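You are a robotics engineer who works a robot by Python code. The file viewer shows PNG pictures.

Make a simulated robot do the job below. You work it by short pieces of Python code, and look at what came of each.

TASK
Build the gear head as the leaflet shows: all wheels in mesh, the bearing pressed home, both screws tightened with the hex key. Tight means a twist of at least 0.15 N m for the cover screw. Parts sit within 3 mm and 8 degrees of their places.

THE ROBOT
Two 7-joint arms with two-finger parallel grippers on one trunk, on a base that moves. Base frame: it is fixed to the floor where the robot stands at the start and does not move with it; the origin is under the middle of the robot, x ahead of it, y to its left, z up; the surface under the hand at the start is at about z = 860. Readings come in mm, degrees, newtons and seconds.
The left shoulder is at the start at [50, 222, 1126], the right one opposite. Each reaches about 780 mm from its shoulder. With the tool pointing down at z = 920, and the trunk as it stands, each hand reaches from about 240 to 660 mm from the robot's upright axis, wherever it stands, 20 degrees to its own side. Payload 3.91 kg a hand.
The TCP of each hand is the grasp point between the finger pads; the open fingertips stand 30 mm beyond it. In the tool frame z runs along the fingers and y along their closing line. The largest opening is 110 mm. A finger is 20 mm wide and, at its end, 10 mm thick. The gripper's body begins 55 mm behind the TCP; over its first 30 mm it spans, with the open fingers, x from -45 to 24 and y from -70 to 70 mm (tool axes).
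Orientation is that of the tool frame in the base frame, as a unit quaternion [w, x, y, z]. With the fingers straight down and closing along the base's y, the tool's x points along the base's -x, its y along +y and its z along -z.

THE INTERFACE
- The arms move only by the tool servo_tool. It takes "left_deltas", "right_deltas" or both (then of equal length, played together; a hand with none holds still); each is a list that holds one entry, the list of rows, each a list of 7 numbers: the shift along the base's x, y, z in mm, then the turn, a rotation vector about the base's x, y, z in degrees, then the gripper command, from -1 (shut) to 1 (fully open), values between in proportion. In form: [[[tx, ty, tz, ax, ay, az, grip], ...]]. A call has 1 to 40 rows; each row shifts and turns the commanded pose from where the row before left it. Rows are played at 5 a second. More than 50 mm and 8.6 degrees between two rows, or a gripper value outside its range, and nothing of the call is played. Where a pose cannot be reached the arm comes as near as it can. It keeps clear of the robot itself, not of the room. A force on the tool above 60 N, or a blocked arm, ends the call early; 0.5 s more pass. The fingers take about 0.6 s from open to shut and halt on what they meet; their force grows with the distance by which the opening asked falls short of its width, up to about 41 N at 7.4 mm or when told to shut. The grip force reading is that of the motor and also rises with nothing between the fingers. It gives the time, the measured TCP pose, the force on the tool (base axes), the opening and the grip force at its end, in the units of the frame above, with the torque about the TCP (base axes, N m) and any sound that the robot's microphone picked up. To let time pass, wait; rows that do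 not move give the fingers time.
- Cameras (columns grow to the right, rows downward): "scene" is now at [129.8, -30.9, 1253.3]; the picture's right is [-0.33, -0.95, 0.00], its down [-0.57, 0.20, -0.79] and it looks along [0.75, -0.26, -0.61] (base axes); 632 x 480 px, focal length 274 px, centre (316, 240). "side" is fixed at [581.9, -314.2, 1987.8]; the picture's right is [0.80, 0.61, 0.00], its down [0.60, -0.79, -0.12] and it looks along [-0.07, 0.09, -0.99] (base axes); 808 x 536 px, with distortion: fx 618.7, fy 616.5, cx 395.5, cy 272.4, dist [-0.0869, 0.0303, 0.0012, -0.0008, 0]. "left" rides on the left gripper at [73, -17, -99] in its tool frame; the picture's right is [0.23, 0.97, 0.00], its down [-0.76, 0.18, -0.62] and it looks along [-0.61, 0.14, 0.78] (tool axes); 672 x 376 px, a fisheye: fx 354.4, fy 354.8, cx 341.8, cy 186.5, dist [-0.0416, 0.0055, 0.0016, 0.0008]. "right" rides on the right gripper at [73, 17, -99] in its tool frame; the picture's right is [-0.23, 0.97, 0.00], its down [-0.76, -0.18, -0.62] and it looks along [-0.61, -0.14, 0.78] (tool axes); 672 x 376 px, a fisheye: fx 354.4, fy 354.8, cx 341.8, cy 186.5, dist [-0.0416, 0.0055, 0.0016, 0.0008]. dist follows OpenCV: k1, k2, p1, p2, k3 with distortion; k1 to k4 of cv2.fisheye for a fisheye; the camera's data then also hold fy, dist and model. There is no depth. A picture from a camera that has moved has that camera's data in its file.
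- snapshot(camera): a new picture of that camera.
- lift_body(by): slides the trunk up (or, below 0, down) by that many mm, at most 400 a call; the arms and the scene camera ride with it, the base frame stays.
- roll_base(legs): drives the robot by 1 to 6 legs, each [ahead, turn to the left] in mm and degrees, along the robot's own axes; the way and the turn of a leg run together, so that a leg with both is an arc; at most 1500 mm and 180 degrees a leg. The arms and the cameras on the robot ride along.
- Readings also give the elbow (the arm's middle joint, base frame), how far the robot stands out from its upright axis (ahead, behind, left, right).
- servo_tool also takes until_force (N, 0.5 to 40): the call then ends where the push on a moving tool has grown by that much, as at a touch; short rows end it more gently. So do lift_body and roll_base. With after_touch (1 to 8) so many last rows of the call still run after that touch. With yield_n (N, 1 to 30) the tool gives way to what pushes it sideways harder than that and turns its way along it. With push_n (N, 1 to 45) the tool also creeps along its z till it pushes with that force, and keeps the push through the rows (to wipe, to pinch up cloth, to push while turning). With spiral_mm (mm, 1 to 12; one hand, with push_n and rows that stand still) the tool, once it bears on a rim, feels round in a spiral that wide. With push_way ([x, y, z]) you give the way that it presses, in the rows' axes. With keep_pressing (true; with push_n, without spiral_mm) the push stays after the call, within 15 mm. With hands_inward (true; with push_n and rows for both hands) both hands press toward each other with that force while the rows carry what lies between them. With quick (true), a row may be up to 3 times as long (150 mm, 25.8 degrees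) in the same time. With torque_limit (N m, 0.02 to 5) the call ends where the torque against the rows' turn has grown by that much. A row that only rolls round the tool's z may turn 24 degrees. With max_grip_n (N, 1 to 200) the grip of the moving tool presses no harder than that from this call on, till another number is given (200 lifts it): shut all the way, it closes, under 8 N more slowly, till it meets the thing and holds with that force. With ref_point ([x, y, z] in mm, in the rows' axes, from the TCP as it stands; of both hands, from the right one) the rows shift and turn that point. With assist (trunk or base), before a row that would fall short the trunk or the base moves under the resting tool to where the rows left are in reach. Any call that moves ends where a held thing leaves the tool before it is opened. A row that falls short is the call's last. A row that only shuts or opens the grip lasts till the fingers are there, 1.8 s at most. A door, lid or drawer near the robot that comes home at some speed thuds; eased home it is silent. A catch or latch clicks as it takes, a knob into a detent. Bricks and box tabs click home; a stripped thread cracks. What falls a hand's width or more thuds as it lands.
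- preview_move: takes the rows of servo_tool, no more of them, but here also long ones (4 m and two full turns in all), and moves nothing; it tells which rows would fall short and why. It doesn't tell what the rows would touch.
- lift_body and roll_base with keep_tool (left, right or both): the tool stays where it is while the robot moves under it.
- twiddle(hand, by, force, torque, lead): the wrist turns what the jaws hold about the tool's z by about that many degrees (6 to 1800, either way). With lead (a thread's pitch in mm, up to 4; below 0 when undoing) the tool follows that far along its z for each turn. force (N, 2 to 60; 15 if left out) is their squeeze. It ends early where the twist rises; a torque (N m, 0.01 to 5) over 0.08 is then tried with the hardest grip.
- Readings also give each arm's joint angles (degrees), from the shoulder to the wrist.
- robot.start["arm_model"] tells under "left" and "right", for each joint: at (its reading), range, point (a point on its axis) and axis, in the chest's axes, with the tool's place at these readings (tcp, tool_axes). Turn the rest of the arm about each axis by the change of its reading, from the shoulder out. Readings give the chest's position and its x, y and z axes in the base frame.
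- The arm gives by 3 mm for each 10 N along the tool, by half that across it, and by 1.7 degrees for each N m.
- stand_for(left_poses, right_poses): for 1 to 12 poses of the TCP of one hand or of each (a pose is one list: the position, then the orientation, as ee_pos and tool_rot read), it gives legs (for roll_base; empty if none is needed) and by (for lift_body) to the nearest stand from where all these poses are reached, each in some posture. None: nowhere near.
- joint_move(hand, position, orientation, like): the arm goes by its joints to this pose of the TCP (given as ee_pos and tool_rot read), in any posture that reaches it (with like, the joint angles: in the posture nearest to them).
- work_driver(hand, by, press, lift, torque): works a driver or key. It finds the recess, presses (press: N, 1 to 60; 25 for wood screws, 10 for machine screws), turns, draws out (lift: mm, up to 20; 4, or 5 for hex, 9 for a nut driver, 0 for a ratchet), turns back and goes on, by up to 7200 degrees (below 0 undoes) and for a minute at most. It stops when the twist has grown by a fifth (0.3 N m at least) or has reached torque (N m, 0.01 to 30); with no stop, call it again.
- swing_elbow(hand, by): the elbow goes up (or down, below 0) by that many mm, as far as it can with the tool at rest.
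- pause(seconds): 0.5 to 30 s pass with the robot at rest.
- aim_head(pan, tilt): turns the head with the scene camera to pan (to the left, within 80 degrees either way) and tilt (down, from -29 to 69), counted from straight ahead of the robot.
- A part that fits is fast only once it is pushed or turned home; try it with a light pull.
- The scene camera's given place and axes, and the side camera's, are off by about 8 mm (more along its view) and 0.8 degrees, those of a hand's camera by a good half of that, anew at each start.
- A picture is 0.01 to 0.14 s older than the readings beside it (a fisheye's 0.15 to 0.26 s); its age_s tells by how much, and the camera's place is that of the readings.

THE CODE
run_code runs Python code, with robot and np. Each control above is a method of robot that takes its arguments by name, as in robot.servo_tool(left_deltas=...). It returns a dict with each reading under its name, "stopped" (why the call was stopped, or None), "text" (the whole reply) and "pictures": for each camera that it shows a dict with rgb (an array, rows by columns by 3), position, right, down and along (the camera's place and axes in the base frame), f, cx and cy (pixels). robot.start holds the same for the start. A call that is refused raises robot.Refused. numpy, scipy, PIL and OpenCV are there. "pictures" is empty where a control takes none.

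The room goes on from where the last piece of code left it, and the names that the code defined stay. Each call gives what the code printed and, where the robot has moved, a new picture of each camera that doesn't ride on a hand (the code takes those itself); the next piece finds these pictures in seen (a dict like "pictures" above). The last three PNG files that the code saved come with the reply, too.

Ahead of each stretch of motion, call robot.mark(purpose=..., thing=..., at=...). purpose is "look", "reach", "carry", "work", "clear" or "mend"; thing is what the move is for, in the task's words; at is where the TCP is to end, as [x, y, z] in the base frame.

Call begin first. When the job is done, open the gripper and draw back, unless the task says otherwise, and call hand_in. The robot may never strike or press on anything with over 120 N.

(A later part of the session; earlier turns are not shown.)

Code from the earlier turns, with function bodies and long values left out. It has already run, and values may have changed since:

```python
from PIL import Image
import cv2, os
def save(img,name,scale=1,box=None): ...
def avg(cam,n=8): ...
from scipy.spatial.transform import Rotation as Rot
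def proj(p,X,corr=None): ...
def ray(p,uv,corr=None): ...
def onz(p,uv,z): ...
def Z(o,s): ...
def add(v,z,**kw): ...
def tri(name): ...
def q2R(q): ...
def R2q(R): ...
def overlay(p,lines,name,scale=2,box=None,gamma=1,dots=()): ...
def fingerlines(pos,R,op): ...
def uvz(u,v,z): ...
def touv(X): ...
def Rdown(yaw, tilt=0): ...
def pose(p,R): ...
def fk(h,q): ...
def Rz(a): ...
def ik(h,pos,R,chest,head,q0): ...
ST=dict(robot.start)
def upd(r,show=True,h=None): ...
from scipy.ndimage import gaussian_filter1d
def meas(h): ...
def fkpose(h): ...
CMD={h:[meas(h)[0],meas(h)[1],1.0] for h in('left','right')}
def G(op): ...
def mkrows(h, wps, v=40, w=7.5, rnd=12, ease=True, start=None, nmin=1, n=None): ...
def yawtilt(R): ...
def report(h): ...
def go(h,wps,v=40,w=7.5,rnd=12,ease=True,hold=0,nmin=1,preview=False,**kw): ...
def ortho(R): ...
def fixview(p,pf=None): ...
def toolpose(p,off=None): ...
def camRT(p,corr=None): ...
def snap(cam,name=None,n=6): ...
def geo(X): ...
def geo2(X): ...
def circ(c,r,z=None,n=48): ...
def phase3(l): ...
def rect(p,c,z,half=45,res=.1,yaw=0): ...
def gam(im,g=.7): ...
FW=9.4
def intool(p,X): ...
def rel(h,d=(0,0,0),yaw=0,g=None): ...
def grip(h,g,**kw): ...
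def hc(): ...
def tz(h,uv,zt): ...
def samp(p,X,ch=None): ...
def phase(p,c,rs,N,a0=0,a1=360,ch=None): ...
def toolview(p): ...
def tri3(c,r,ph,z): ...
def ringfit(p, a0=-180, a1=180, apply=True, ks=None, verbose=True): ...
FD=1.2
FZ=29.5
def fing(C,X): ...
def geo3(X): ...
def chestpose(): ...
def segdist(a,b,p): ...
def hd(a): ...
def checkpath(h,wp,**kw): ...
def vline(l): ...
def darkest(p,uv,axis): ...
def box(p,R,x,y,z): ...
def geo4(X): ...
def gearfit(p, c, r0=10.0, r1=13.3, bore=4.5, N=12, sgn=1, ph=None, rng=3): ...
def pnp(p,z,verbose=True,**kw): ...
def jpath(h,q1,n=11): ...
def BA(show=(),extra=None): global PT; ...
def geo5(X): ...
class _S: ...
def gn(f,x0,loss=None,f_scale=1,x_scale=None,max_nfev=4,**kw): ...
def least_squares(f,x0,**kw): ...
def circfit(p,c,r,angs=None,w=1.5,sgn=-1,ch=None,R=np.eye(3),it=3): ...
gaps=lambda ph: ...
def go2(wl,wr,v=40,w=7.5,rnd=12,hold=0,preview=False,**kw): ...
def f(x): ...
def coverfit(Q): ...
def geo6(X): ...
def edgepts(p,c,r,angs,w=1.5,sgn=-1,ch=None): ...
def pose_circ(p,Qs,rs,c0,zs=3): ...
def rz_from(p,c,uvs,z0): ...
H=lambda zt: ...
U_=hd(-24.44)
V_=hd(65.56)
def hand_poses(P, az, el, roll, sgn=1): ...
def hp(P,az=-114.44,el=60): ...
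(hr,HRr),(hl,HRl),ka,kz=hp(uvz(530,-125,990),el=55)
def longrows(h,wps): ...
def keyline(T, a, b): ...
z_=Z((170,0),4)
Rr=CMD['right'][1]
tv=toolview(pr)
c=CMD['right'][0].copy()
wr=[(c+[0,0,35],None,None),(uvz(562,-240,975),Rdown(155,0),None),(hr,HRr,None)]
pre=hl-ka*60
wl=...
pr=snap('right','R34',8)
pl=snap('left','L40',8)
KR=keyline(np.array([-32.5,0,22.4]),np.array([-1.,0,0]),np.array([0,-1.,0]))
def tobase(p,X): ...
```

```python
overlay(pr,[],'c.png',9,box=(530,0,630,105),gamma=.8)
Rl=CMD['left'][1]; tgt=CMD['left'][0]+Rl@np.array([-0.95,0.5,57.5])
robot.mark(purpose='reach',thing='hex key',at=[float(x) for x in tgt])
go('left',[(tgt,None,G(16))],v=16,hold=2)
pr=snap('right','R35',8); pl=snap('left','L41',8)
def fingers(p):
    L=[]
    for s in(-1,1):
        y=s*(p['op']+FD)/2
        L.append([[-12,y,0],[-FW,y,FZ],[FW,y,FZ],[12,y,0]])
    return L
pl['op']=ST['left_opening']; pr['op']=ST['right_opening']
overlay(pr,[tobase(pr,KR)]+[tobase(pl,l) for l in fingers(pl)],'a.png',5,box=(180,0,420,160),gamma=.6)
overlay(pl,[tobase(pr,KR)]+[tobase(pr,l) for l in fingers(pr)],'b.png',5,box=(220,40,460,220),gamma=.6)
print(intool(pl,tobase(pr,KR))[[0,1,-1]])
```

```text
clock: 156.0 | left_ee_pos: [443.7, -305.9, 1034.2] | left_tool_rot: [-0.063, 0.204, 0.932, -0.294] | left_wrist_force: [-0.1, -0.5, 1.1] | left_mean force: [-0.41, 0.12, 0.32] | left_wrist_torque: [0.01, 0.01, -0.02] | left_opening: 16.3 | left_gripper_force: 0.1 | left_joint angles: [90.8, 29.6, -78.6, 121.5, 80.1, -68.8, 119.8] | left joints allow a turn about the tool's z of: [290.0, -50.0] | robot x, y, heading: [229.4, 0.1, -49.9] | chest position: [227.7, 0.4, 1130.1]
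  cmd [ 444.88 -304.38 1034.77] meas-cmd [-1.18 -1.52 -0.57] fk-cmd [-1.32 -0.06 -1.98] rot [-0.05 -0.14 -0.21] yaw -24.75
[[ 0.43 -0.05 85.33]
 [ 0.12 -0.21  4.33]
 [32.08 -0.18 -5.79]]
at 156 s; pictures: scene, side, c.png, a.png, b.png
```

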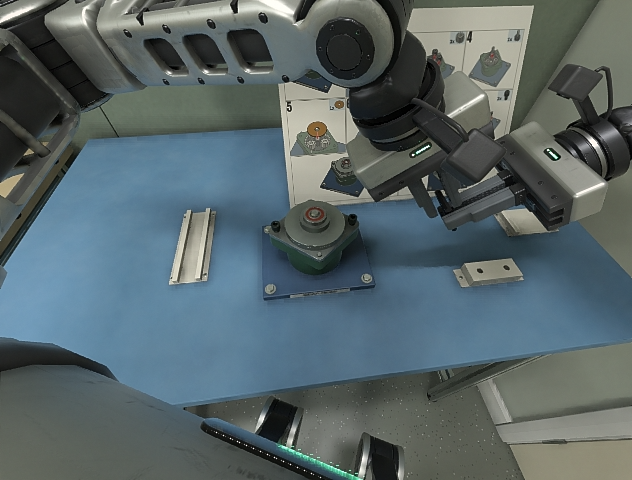

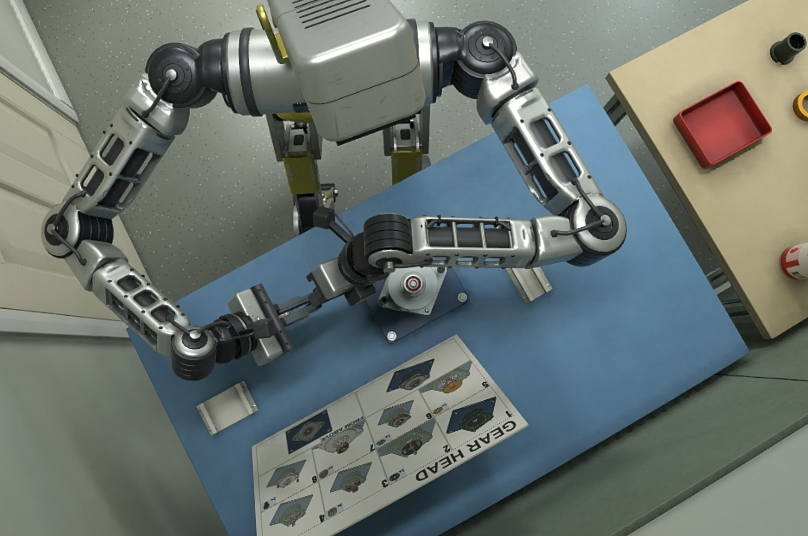

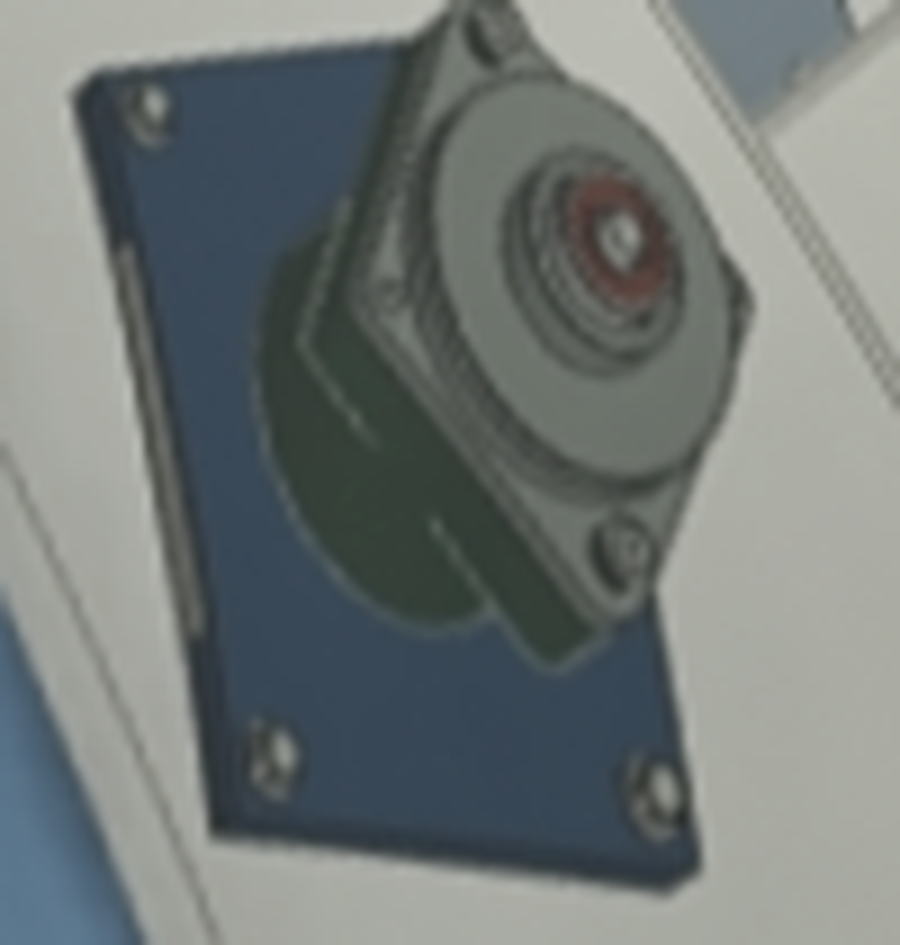

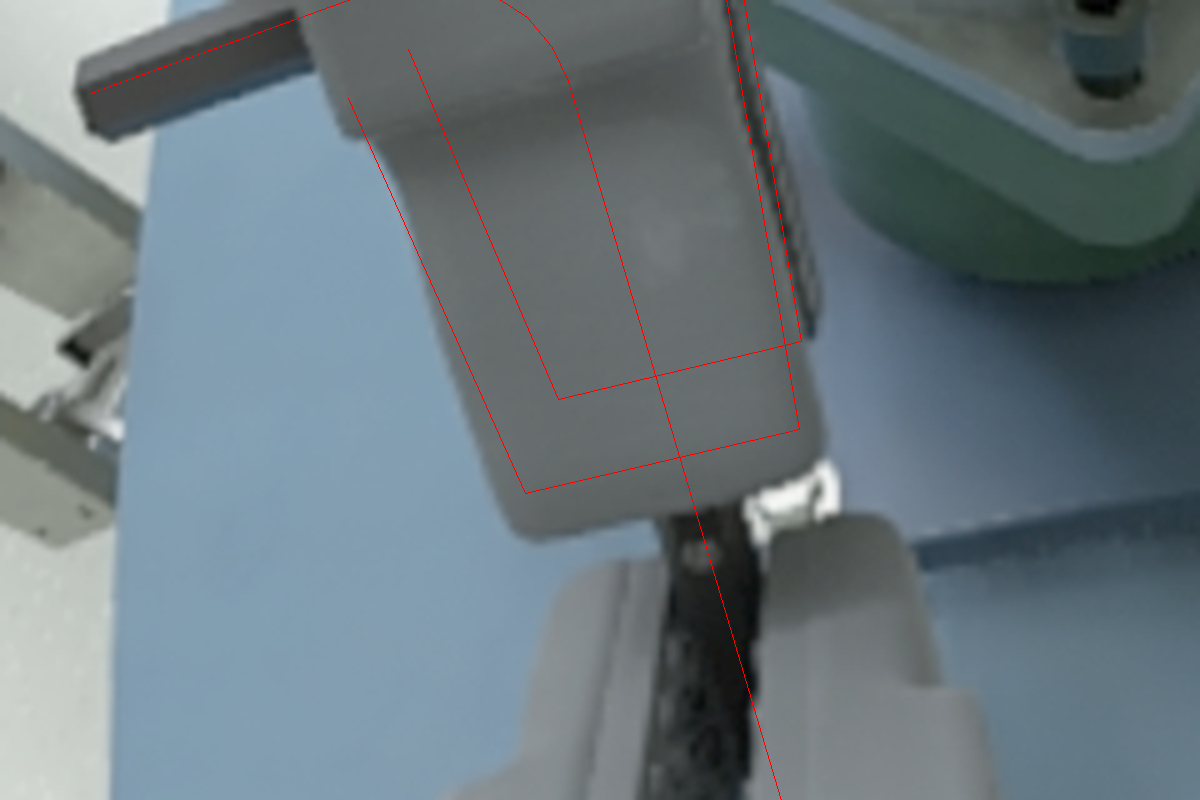

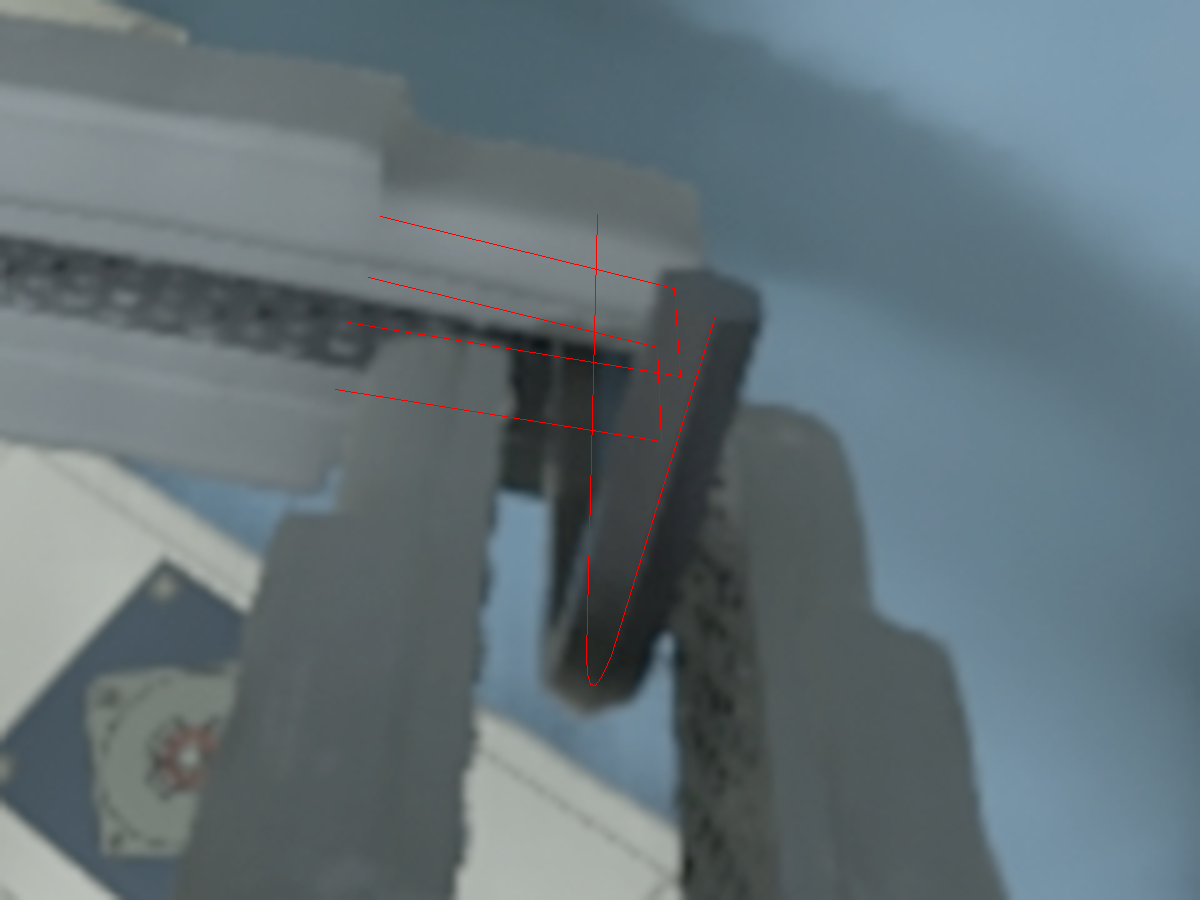

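```python
za=Z((180,0),5); zb=Z((220,40),5)
zin=22.4-(16.3+FD)/2
for xy in((487,450),(440,310)):
    print('L',[tz('right',np.array(za(*xy)),zin-d)[:2] for d in(4,7)])
for xy in((820,400),(803,335)):
    print('R',[tz('right',np.array(za(*xy)),zin-d)[:2] for d in(0,3)])
print('far',tz('right',np.array(za(818,320)),22.4+8.75))
print('tip',tz('right',np.array(za(680,514)),zin-7))
print('kS right',tz('right',np.array(za(87,100)),22.4))
print('kS left',[tz('left',np.array(zb(708,296)),z) for z in(-6,-5,-4)])
overlay(pl,[],'b.png',10,box=(315,80,385,190),gamma=.45)
overlay(pr,[],'a.png',8,box=(230,0,370,125),gamma=.8)
```

```text
L [array([28.59, -9.48]), array([29.69, -8.6 ])]
L [array([38.54, -9.42]), array([39.35, -8.54])]
R [array([25.22, 11.43]), array([26.37, 11.69])]
R [array([29.87, 11.4 ]), array([30.9 , 11.66])]
far [24.83 11.21 31.15]
tip [22.41  1.84  6.65]
kS right [ 58.13 -32.45  22.4 ]
kS left [array([33.43, -0.9 , -6.  ]), array([32.99, -0.73, -5.  ]), array([32.56, -0.57, -4.  ])]
at 156 s; pictures: b.png, a.png
```

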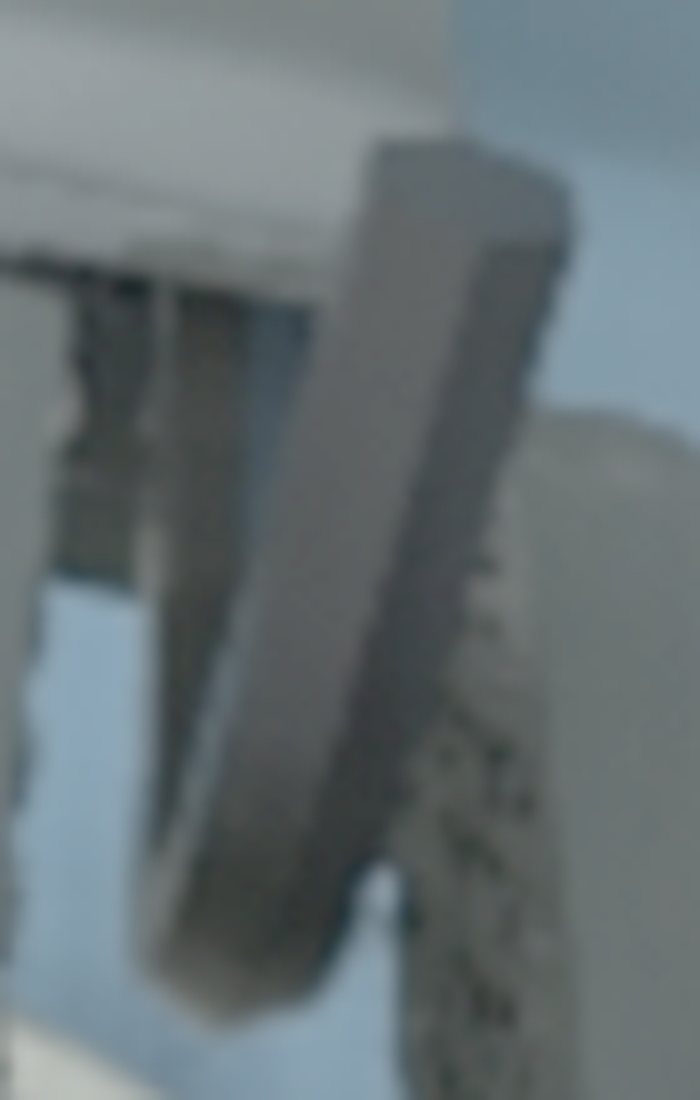

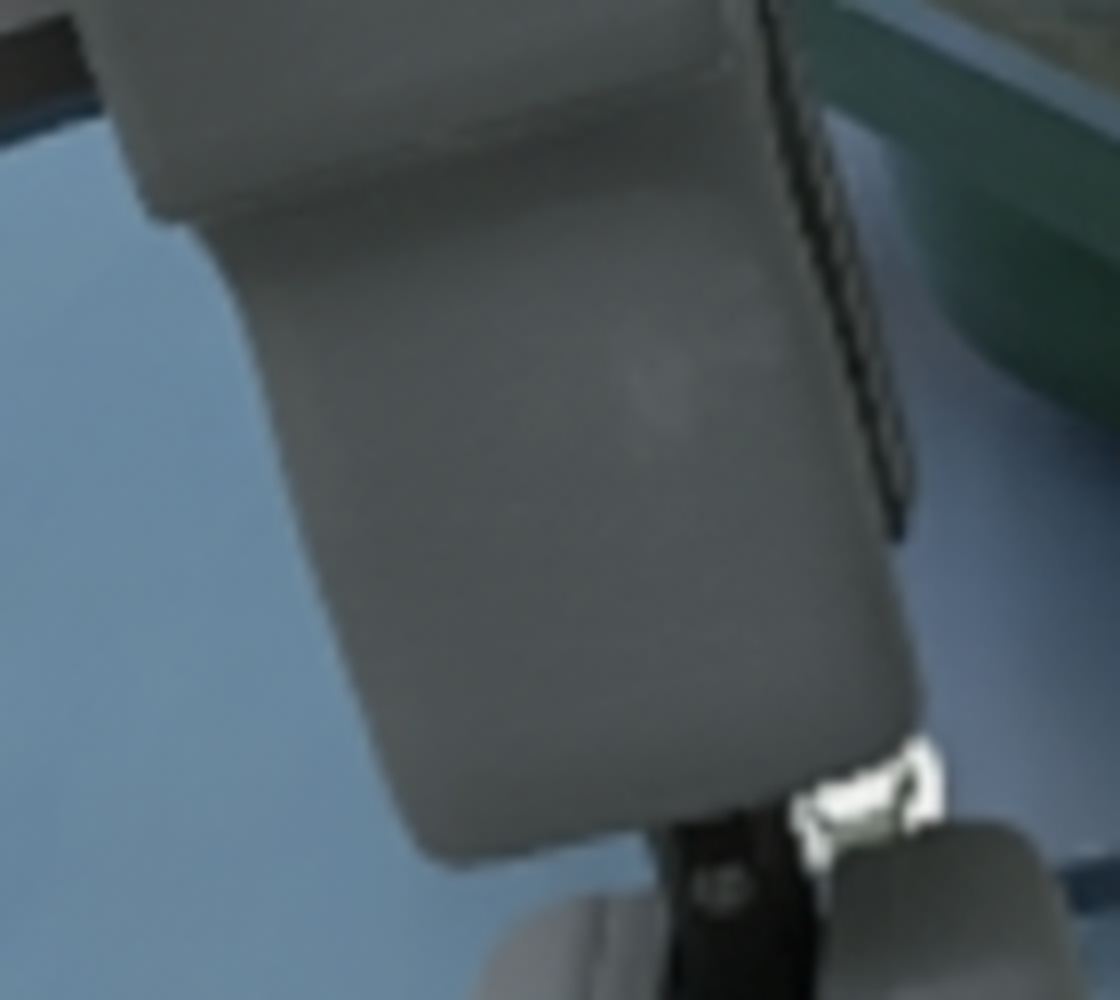

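```python
Rl=CMD['left'][1]
go('left',[rel('left',Rl@np.array([0.7,-0.6,0]),g=-1)],max_grip_n=200,hold=3)
pr=snap('right','R36',8); pl=snap('left','L42',8)
KL=keyline(np.array([0,0,85.]),np.array([0,0,1.]),np.array([1.,0,0]))
overlay(toolview(pr),[KR],'a.png',5,box=(180,0,420,160),gamma=.7)
overlay(toolview(pl),[KL],'b.png',5,box=(220,40,460,220),gamma=.6)
print(ST['right_wrist_force'],ST['right_wrist_torque'],ST['right_opening'])
```

```text
clock: 157.2 | left_ee_pos: [443.7, -304.7, 1035.6] | left_tool_rot: [-0.064, 0.202, 0.932, -0.295] | left_wrist_force: [0.1, 0.5, -0.5] | left_mean force: [0.37, 0.67, 0.37] | left_wrist_torque: [-0.04, 0.04, -0.02] | left_opening: 5.3 | left_gripper_force: 40.8 | left_joint angles: [91.8, 29.6, -79.4, 121.3, 80.5, -68.1, 120.0] | left joints allow a turn about the tool's z of: [290.0, -50.0] | robot x, y, heading: [229.4, 0.1, -49.9] | chest position: [227.7, 0.3, 1129.8]
  cmd [ 444.04 -304.54 1035.11] meas-cmd [-0.34 -0.16  0.49] fk-cmd [-0.4  -1.01 -1.36] rot [-0.11  0.06 -0.02] yaw -24.46
[-0.6, -0.3, 1.4] [0.05, 0.0, 0.0] 5.6
at 157 s; pictures: scene, side, a.png, b.png
```

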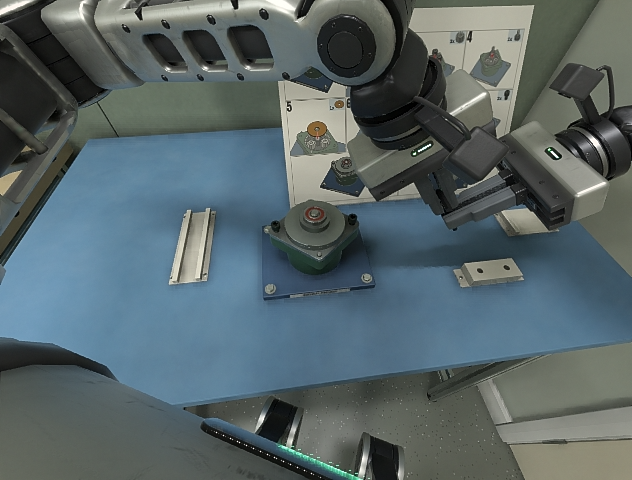

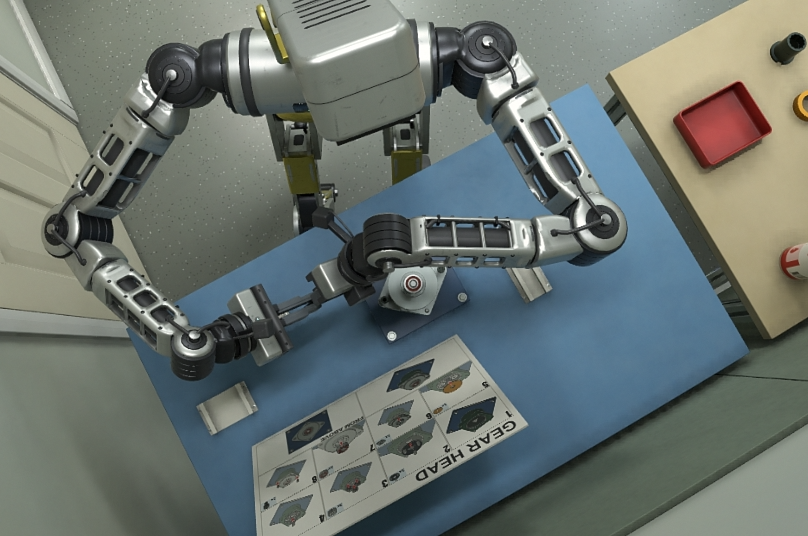

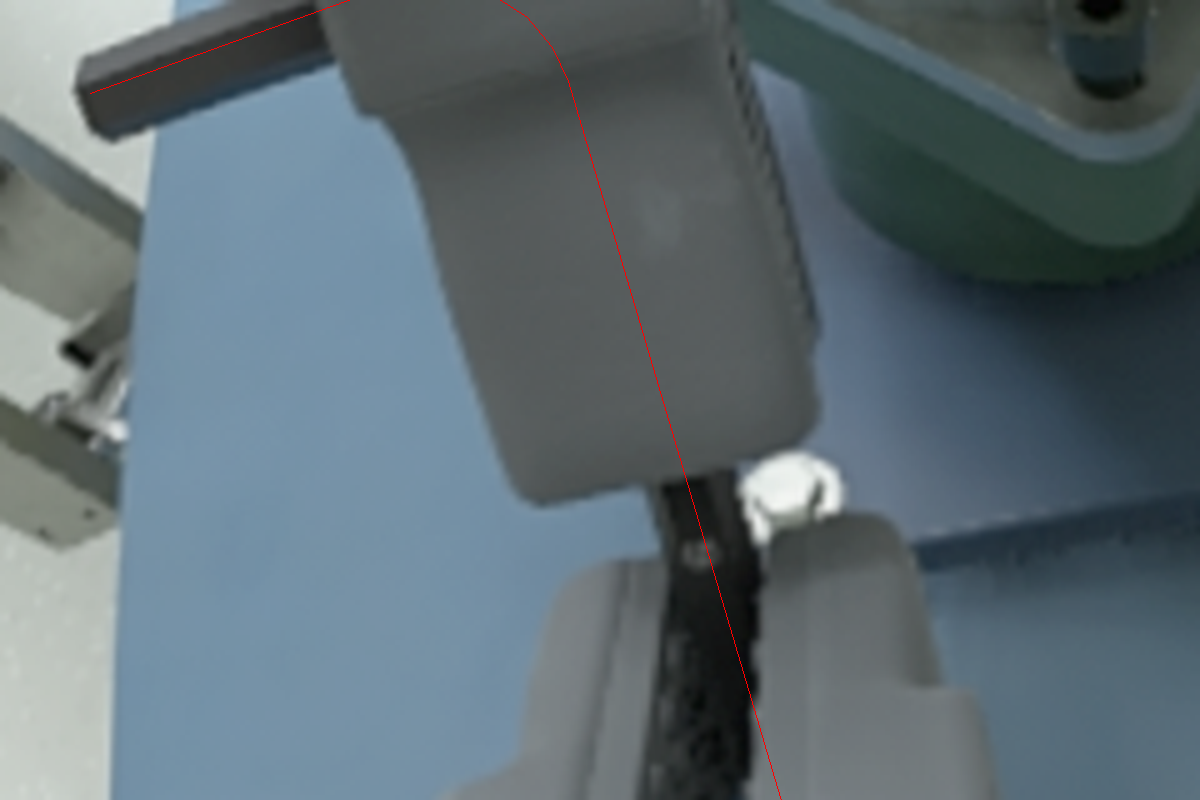

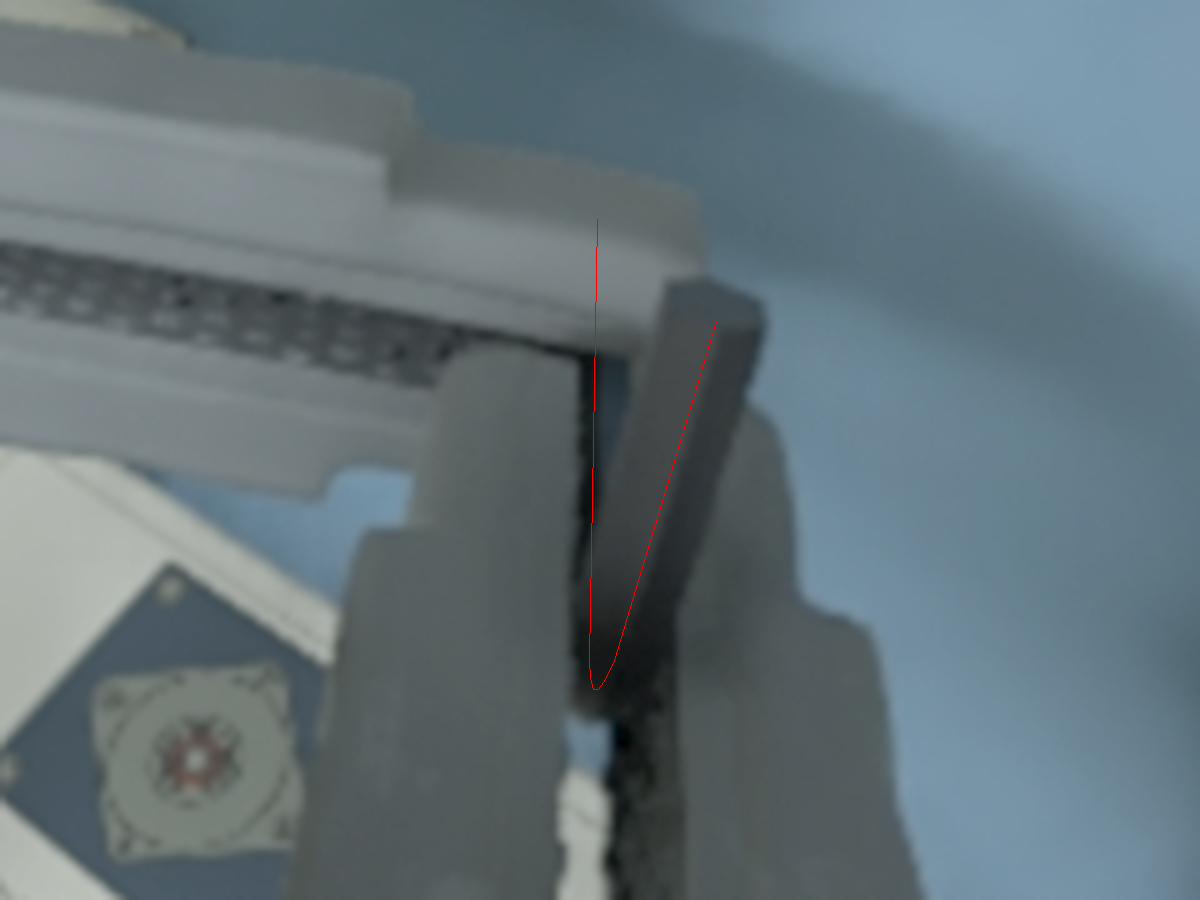

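```python
HOL=[CMD['left'][0].copy(),CMD['left'][1].copy()]; HOR=[CMD['right'][0].copy(),CMD['right'][1].copy()]
back=HOR[0]-kz*45
robot.mark(purpose='clear',thing='hex key',at=[float(x) for x in back])
grip('right',G(22))
go('right',[(back,None,None)],v=20,hold=2)
pr=snap('right','R37',8); pl=snap('left','L43',8); pc=snap('scene','C37',8)
overlay(pr,[tobase(pl,KL)],'a.png',6,box=(200,0,400,170),gamma=.7)
overlay(toolview(pl),[KL],'b.png',8,box=(290,60,410,190),gamma=.6)
overlay(pc,[tobase(pl,KL)],'c.png',10,box=(390,160,490,250),gamma=.7)
```

```text
clock: 157.8 | right_ee_pos: [423.7, -350.7, 1004.1] | right_tool_rot: [-0.25, 0.747, 0.478, 0.39] | right_wrist_force: [0.7, -0.4, 0.8] | right_mean force: [-0.45, -0.33, 0.29] | right_wrist_torque: [0.01, -0.02, 0.01] | right_opening: 21.7 | right_gripper_force: 0.1 | right_joint angles: [68.0, 44.5, -63.6, 99.0, -54.0, 78.3, -65.5] | right joints allow a turn about the tool's z of: [280.0, -110.0] | robot x, y, heading: [229.4, 0.1, -49.9] | chest position: [227.7, 0.3, 1129.8]
  cmd [ 423.17 -349.86 1002.91] meas-cmd [ 0.53 -0.84  1.19] fk-cmd [-0.59 -0.17  0.17] rot [ 0.16 -0.03 -0.31] yaw -114.75
clock: 159.1 | right_ee_pos: [405.9, -384.0, 1028.7] | right_tool_rot: [-0.249, 0.747, 0.477, 0.39] | right_wrist_force: [-0.6, 1.3, -0.2] | right_mean force: [-0.02, -0.34, 0.29] | right_wrist_torque: [0.02, 0.03, -0.04] | right_opening: 21.7 | right_gripper_force: 0.1 | right_joint angles: [70.5, 46.5, -61.2, 94.5, -50.8, 84.7, -67.5] | right joints allow a turn about the tool's z of: [280.0, -110.0] | robot x, y, heading: [229.4, 0.1, -49.9] | chest position: [227.7, 0.3, 1129.8]
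  cmd [ 407.92 -383.42 1028.72] meas-cmd [-2.02 -0.58 -0.02] fk-cmd [-0.89 -0.1  -0.58] rot [ 0.12 -0.06 -0.44] yaw -114.88
at 159 s; pictures: scene, side, a.png, b.png, c.png
```

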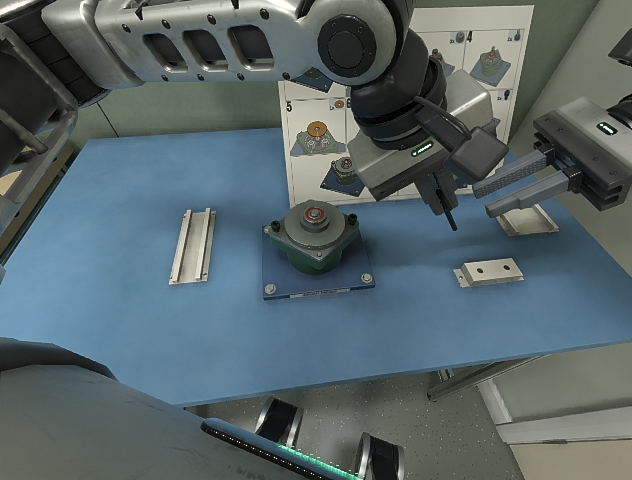

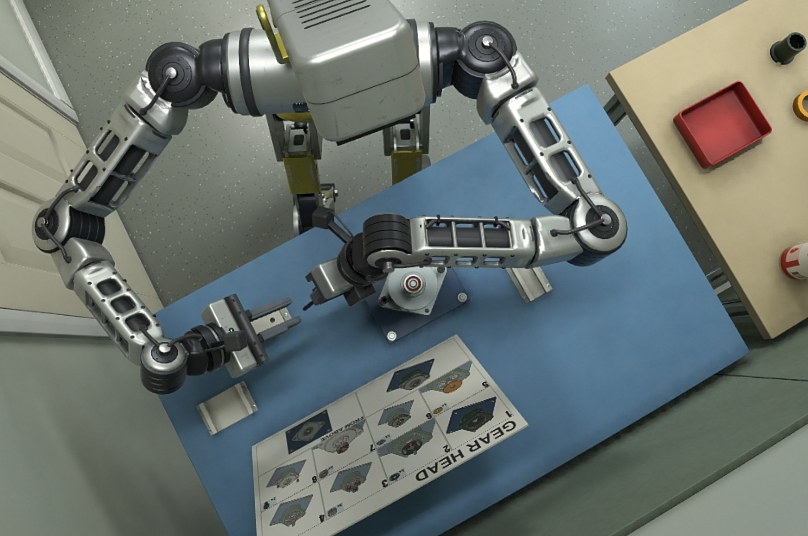

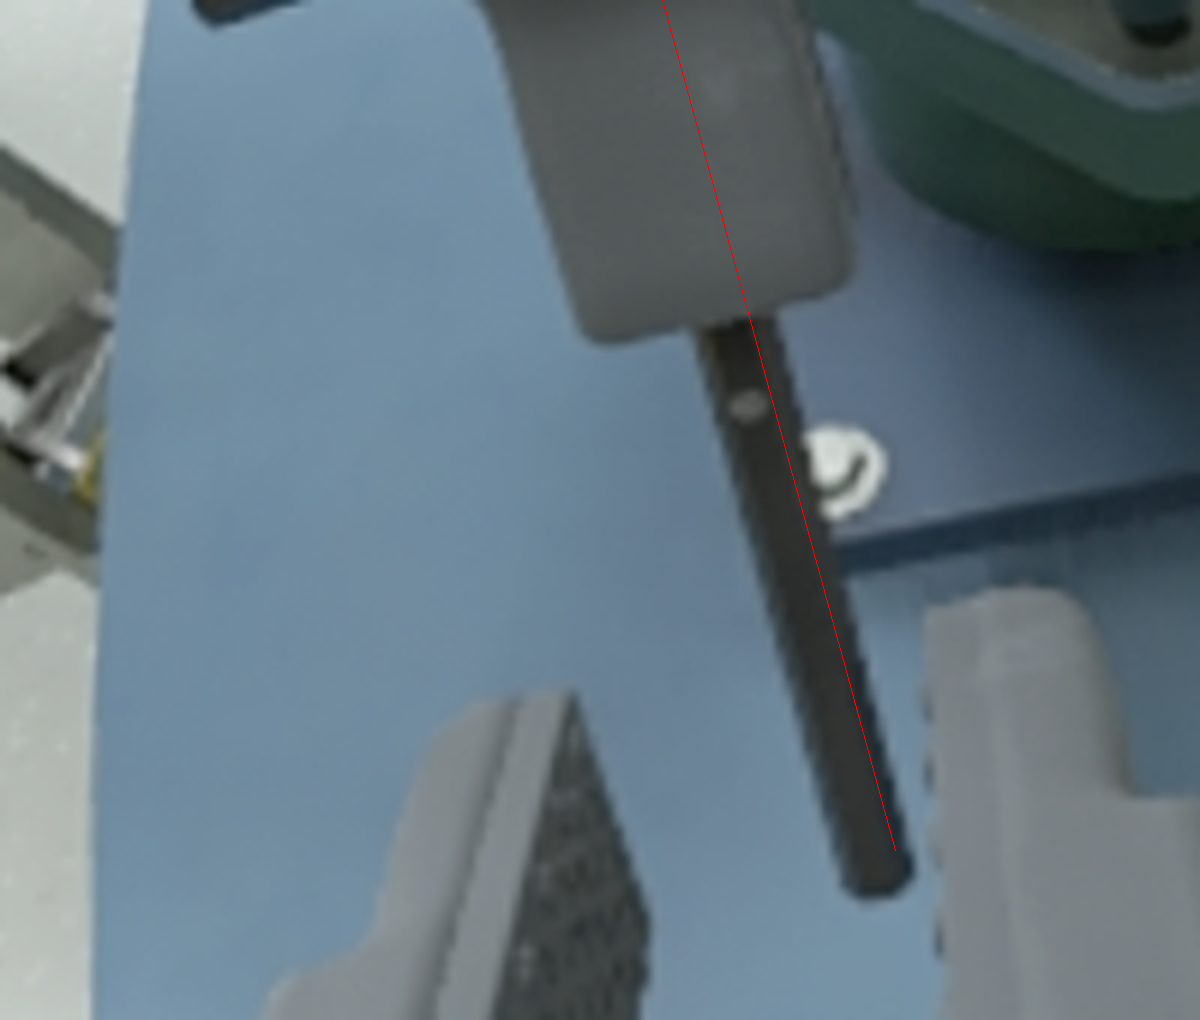

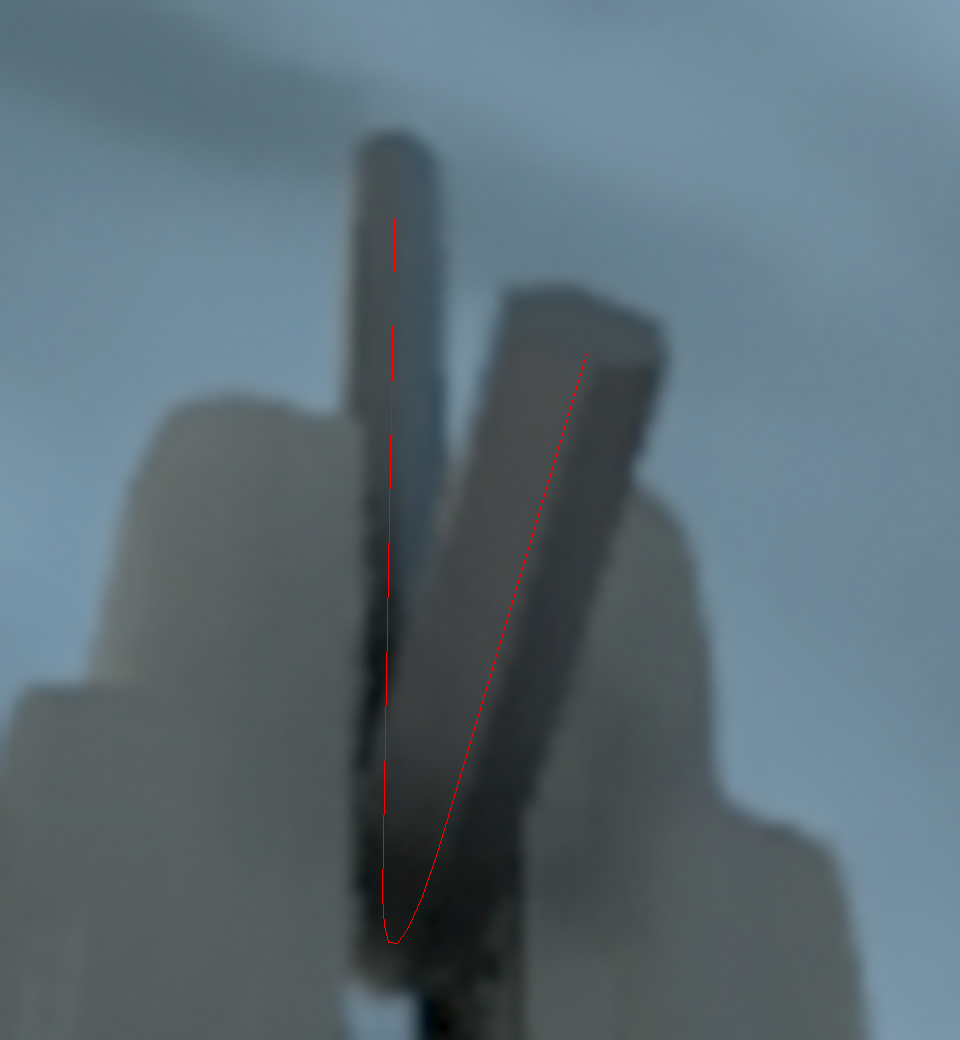

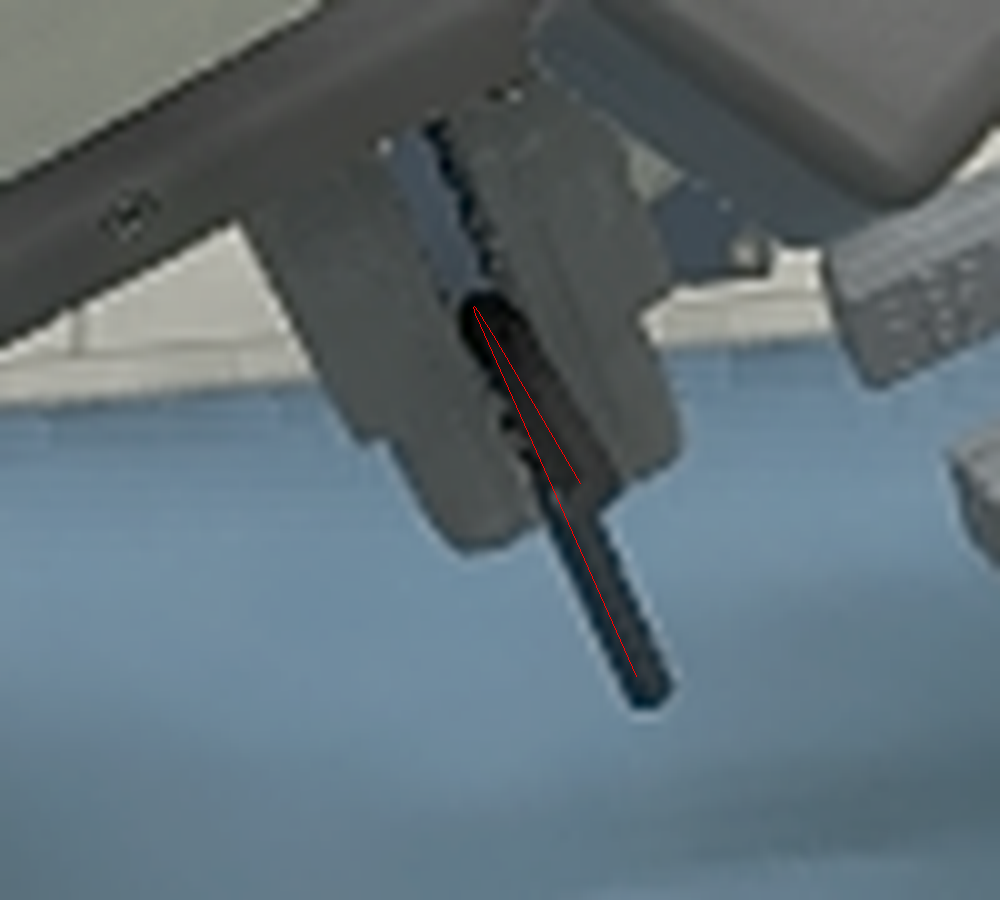

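```python
from scipy.ndimage import map_coordinates
def planeimg(p,ph,y,xs,zs):
    X,Zz=np.meshgrid(xs,zs); P_=tobase(ph,np.stack([X,X*0+y,Zz],-1).reshape(-1,3)).reshape(X.shape+(3,))
    q=proj(p,P_).astype(np.float32); return cv2.remap(p['rgb'],q[...,0],q[...,1],cv2.INTER_CUBIC)
xs=np.arange(-20,40,.1); zs=np.arange(-10,95,.1)
im=planeimg(pr,pl,0,xs,zs); Image.fromarray(gam(im,.7) if True else im).save('a.png')
def edges(im,xs,zs,z,lo,hi,ch=2):
    i=int((z-zs[0])*10); row=gaussian_filter1d(im[i-10:i+10,:,ch].astype(float).mean(0),2); d=np.gradient(row); m=(xs>lo)&(xs<hi)
    a=xs[m][np.argmin(d[m])]; b=xs[m][np.argmax(d[m])]; return round(a,2),round(b,2),round((a+b)/2,2)
for z in(37,41,60,66,72,78,83): print(z,edges(im,xs,zs,z,-6,8))
for y in(-3,-7,-10,3):
    im2=planeimg(pr,pl,y,xs,zs)
    print(y,[edges(im2,xs,zs,z,-14,16) for z in(14,19,24)])
im2=planeimg(pr,pl,-10,xs,zs)
col=gaussian_filter1d(im2[:,int((7+20)*10),2].astype(float),2); print('finger end',zs[np.argmax(np.gradient(col)*(zs>20)*(zs<40))])
im3=planeimg(pr,pl,-3,xs,zs)
col=gaussian_filter1d(im3[:,int((1.8+20)*10),2].astype(float),2); print('key end',zs[np.argmax(np.gradient(col)*(zs>70))])
zc=Z((290,60),8)
for z in(85,86,87): print(tz('left',np.array(zc(393,130)),z))
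print(np.degrees(Rot.from_matrix(toolpose(pl)[1].T@fkpose('left')[1]).as_rotvec()),np.degrees(Rot.from_matrix(toolpose(pr)[1].T@fkpose('right')[1]).as_rotvec()))
```

```text
37 (np.float64(-1.9), np.float64(5.0), np.float64(1.55))
41 (np.float64(-1.8), np.float64(5.0), np.float64(1.6))
60 (np.float64(-1.7), np.float64(5.2), np.float64(1.75))
66 (np.float64(-1.7), np.float64(5.3), np.float64(1.8))
72 (np.float64(-1.4), np.float64(5.3), np.float64(1.95))
78 (np.float64(-1.5), np.float64(5.3), np.float64(1.9))
83 (np.float64(-1.4), np.float64(5.5), np.float64(2.05))
-3 [(np.float64(-10.4), np.float64(12.7), np.float64(1.15)), (np.float64(-10.5), np.float64(12.9), np.float64(1.2)), (np.float64(-10.4), np.float64(12.8), np.float64(1.2))]
-7 [(np.float64(-10.6), np.float64(11.9), np.float64(0.65)), (np.float64(-10.7), np.float64(12.1), np.float64(0.7)), (np.float64(-10.7), np.float64(12.1), np.float64(0.7))]
-10 [(np.float64(-10.8), np.float64(11.4), np.float64(0.3)), (np.float64(-10.8), np.float64(11.5), np.float64(0.35)), (np.float64(-10.8), np.float64(11.5), np.float64(0.35))]
3 [(np.float64(-10.0), np.float64(13.9), np.float64(1.95)), (np.float64(-10.2), np.float64(14.1), np.float64(1.95)), (np.float64(-10.1), np.float64(14.0), np.float64(1.95))]
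finger end 31.199999999999854
key end 87.89999999999965
[ 4.36 -1.22 85.  ]
[ 3.98 -1.14 86.  ]
[ 3.61 -1.06 87.  ]
[-0.06  0.04 -0.1 ] [ 0.07 -0.01  0.  ]
at 159 s; pictures: a.png
```

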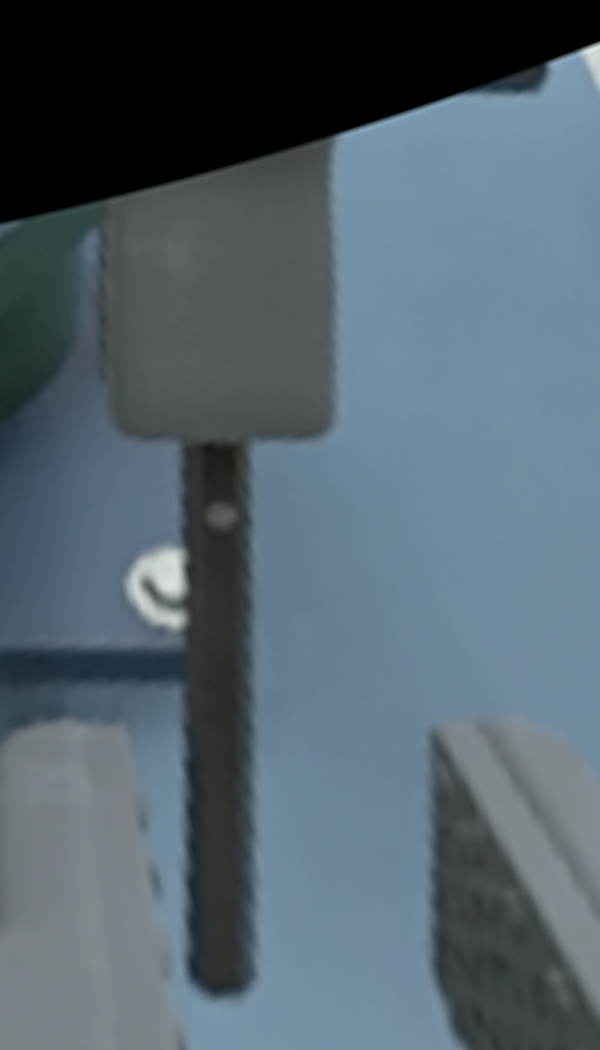

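```python
TIP=np.array([1.0,0,86.7])
Rl=Rdown(-24.4); hR_=np.r_[PT['gR'][:2],950.2]; hL_=np.r_[PT['gL'][:2],950.3]
tgt=hR_+[0,0,7]-Rl@TIP+[0.9,0.6,0.3]
robot.mark(purpose='carry',thing='hex key to the right cover screw',at=[float(x) for x in tgt])
go('left',[(tgt+[0,0,16]-8*V_-4*U_,Rot.from_rotvec(0.1*Rot.from_matrix(HOL[1]@Rl.T).as_rotvec()).as_matrix()@Rl,None),(tgt,Rl,None)],v=20,w=7,rnd=5,hold=2)
pl=snap('left','L44',8); pc=snap('scene','C38',8); pr=snap('right','R38',8)
KA=np.array([[0.6,0,30],TIP])
overlay(pl,[circ(hR_,6.5),tobase(pl,KA)],'a.png',4,box=(220,0,540,240),gamma=.6,dots=[PT[k] for k in('dN','dF','bFR','bBR','bFL','st2')])
overlay(pc,[circ(hR_,6.5),tobase(pl,KA)],'b.png',12,box=(290,170,390,260),gamma=.7,dots=[PT[k] for k in('dN','st2')])
overlay(pl,[circ(hR_,6.5)],'c.png',14,box=(305,45,375,115),gamma=.45)
```

```text
clock: 161.2 | left_ee_pos: [519.2, -258.6, 1042.5] | left_tool_rot: [-0.003, 0.213, 0.977, -0.002] | left_wrist_force: [0.0, -0.7, 0.1] | left_mean force: [-0.01, -0.09, -0.62] | left_wrist_torque: [0.02, 0.01, -0.02] | left_opening: 5.3 | left_gripper_force: 41.2 | left_joint angles: [100.9, 26.1, -82.9, 105.1, 102.9, -98.5, 106.2] | left joints allow a turn about the tool's z of: [280.0, -70.0] | robot x, y, heading: [229.4, 0.1, -49.9] | chest position: [227.7, 0.4, 1129.8]
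  cmd [ 519.8  -257.61 1044.2 ] meas-cmd [-0.6  -0.99 -1.7 ] fk-cmd [-0.4  -0.83 -1.47] rot [-0.15  0.38 -0.2 ] yaw -24.6
at 161 s; pictures: scene, side, a.png, b.png, c.png
```

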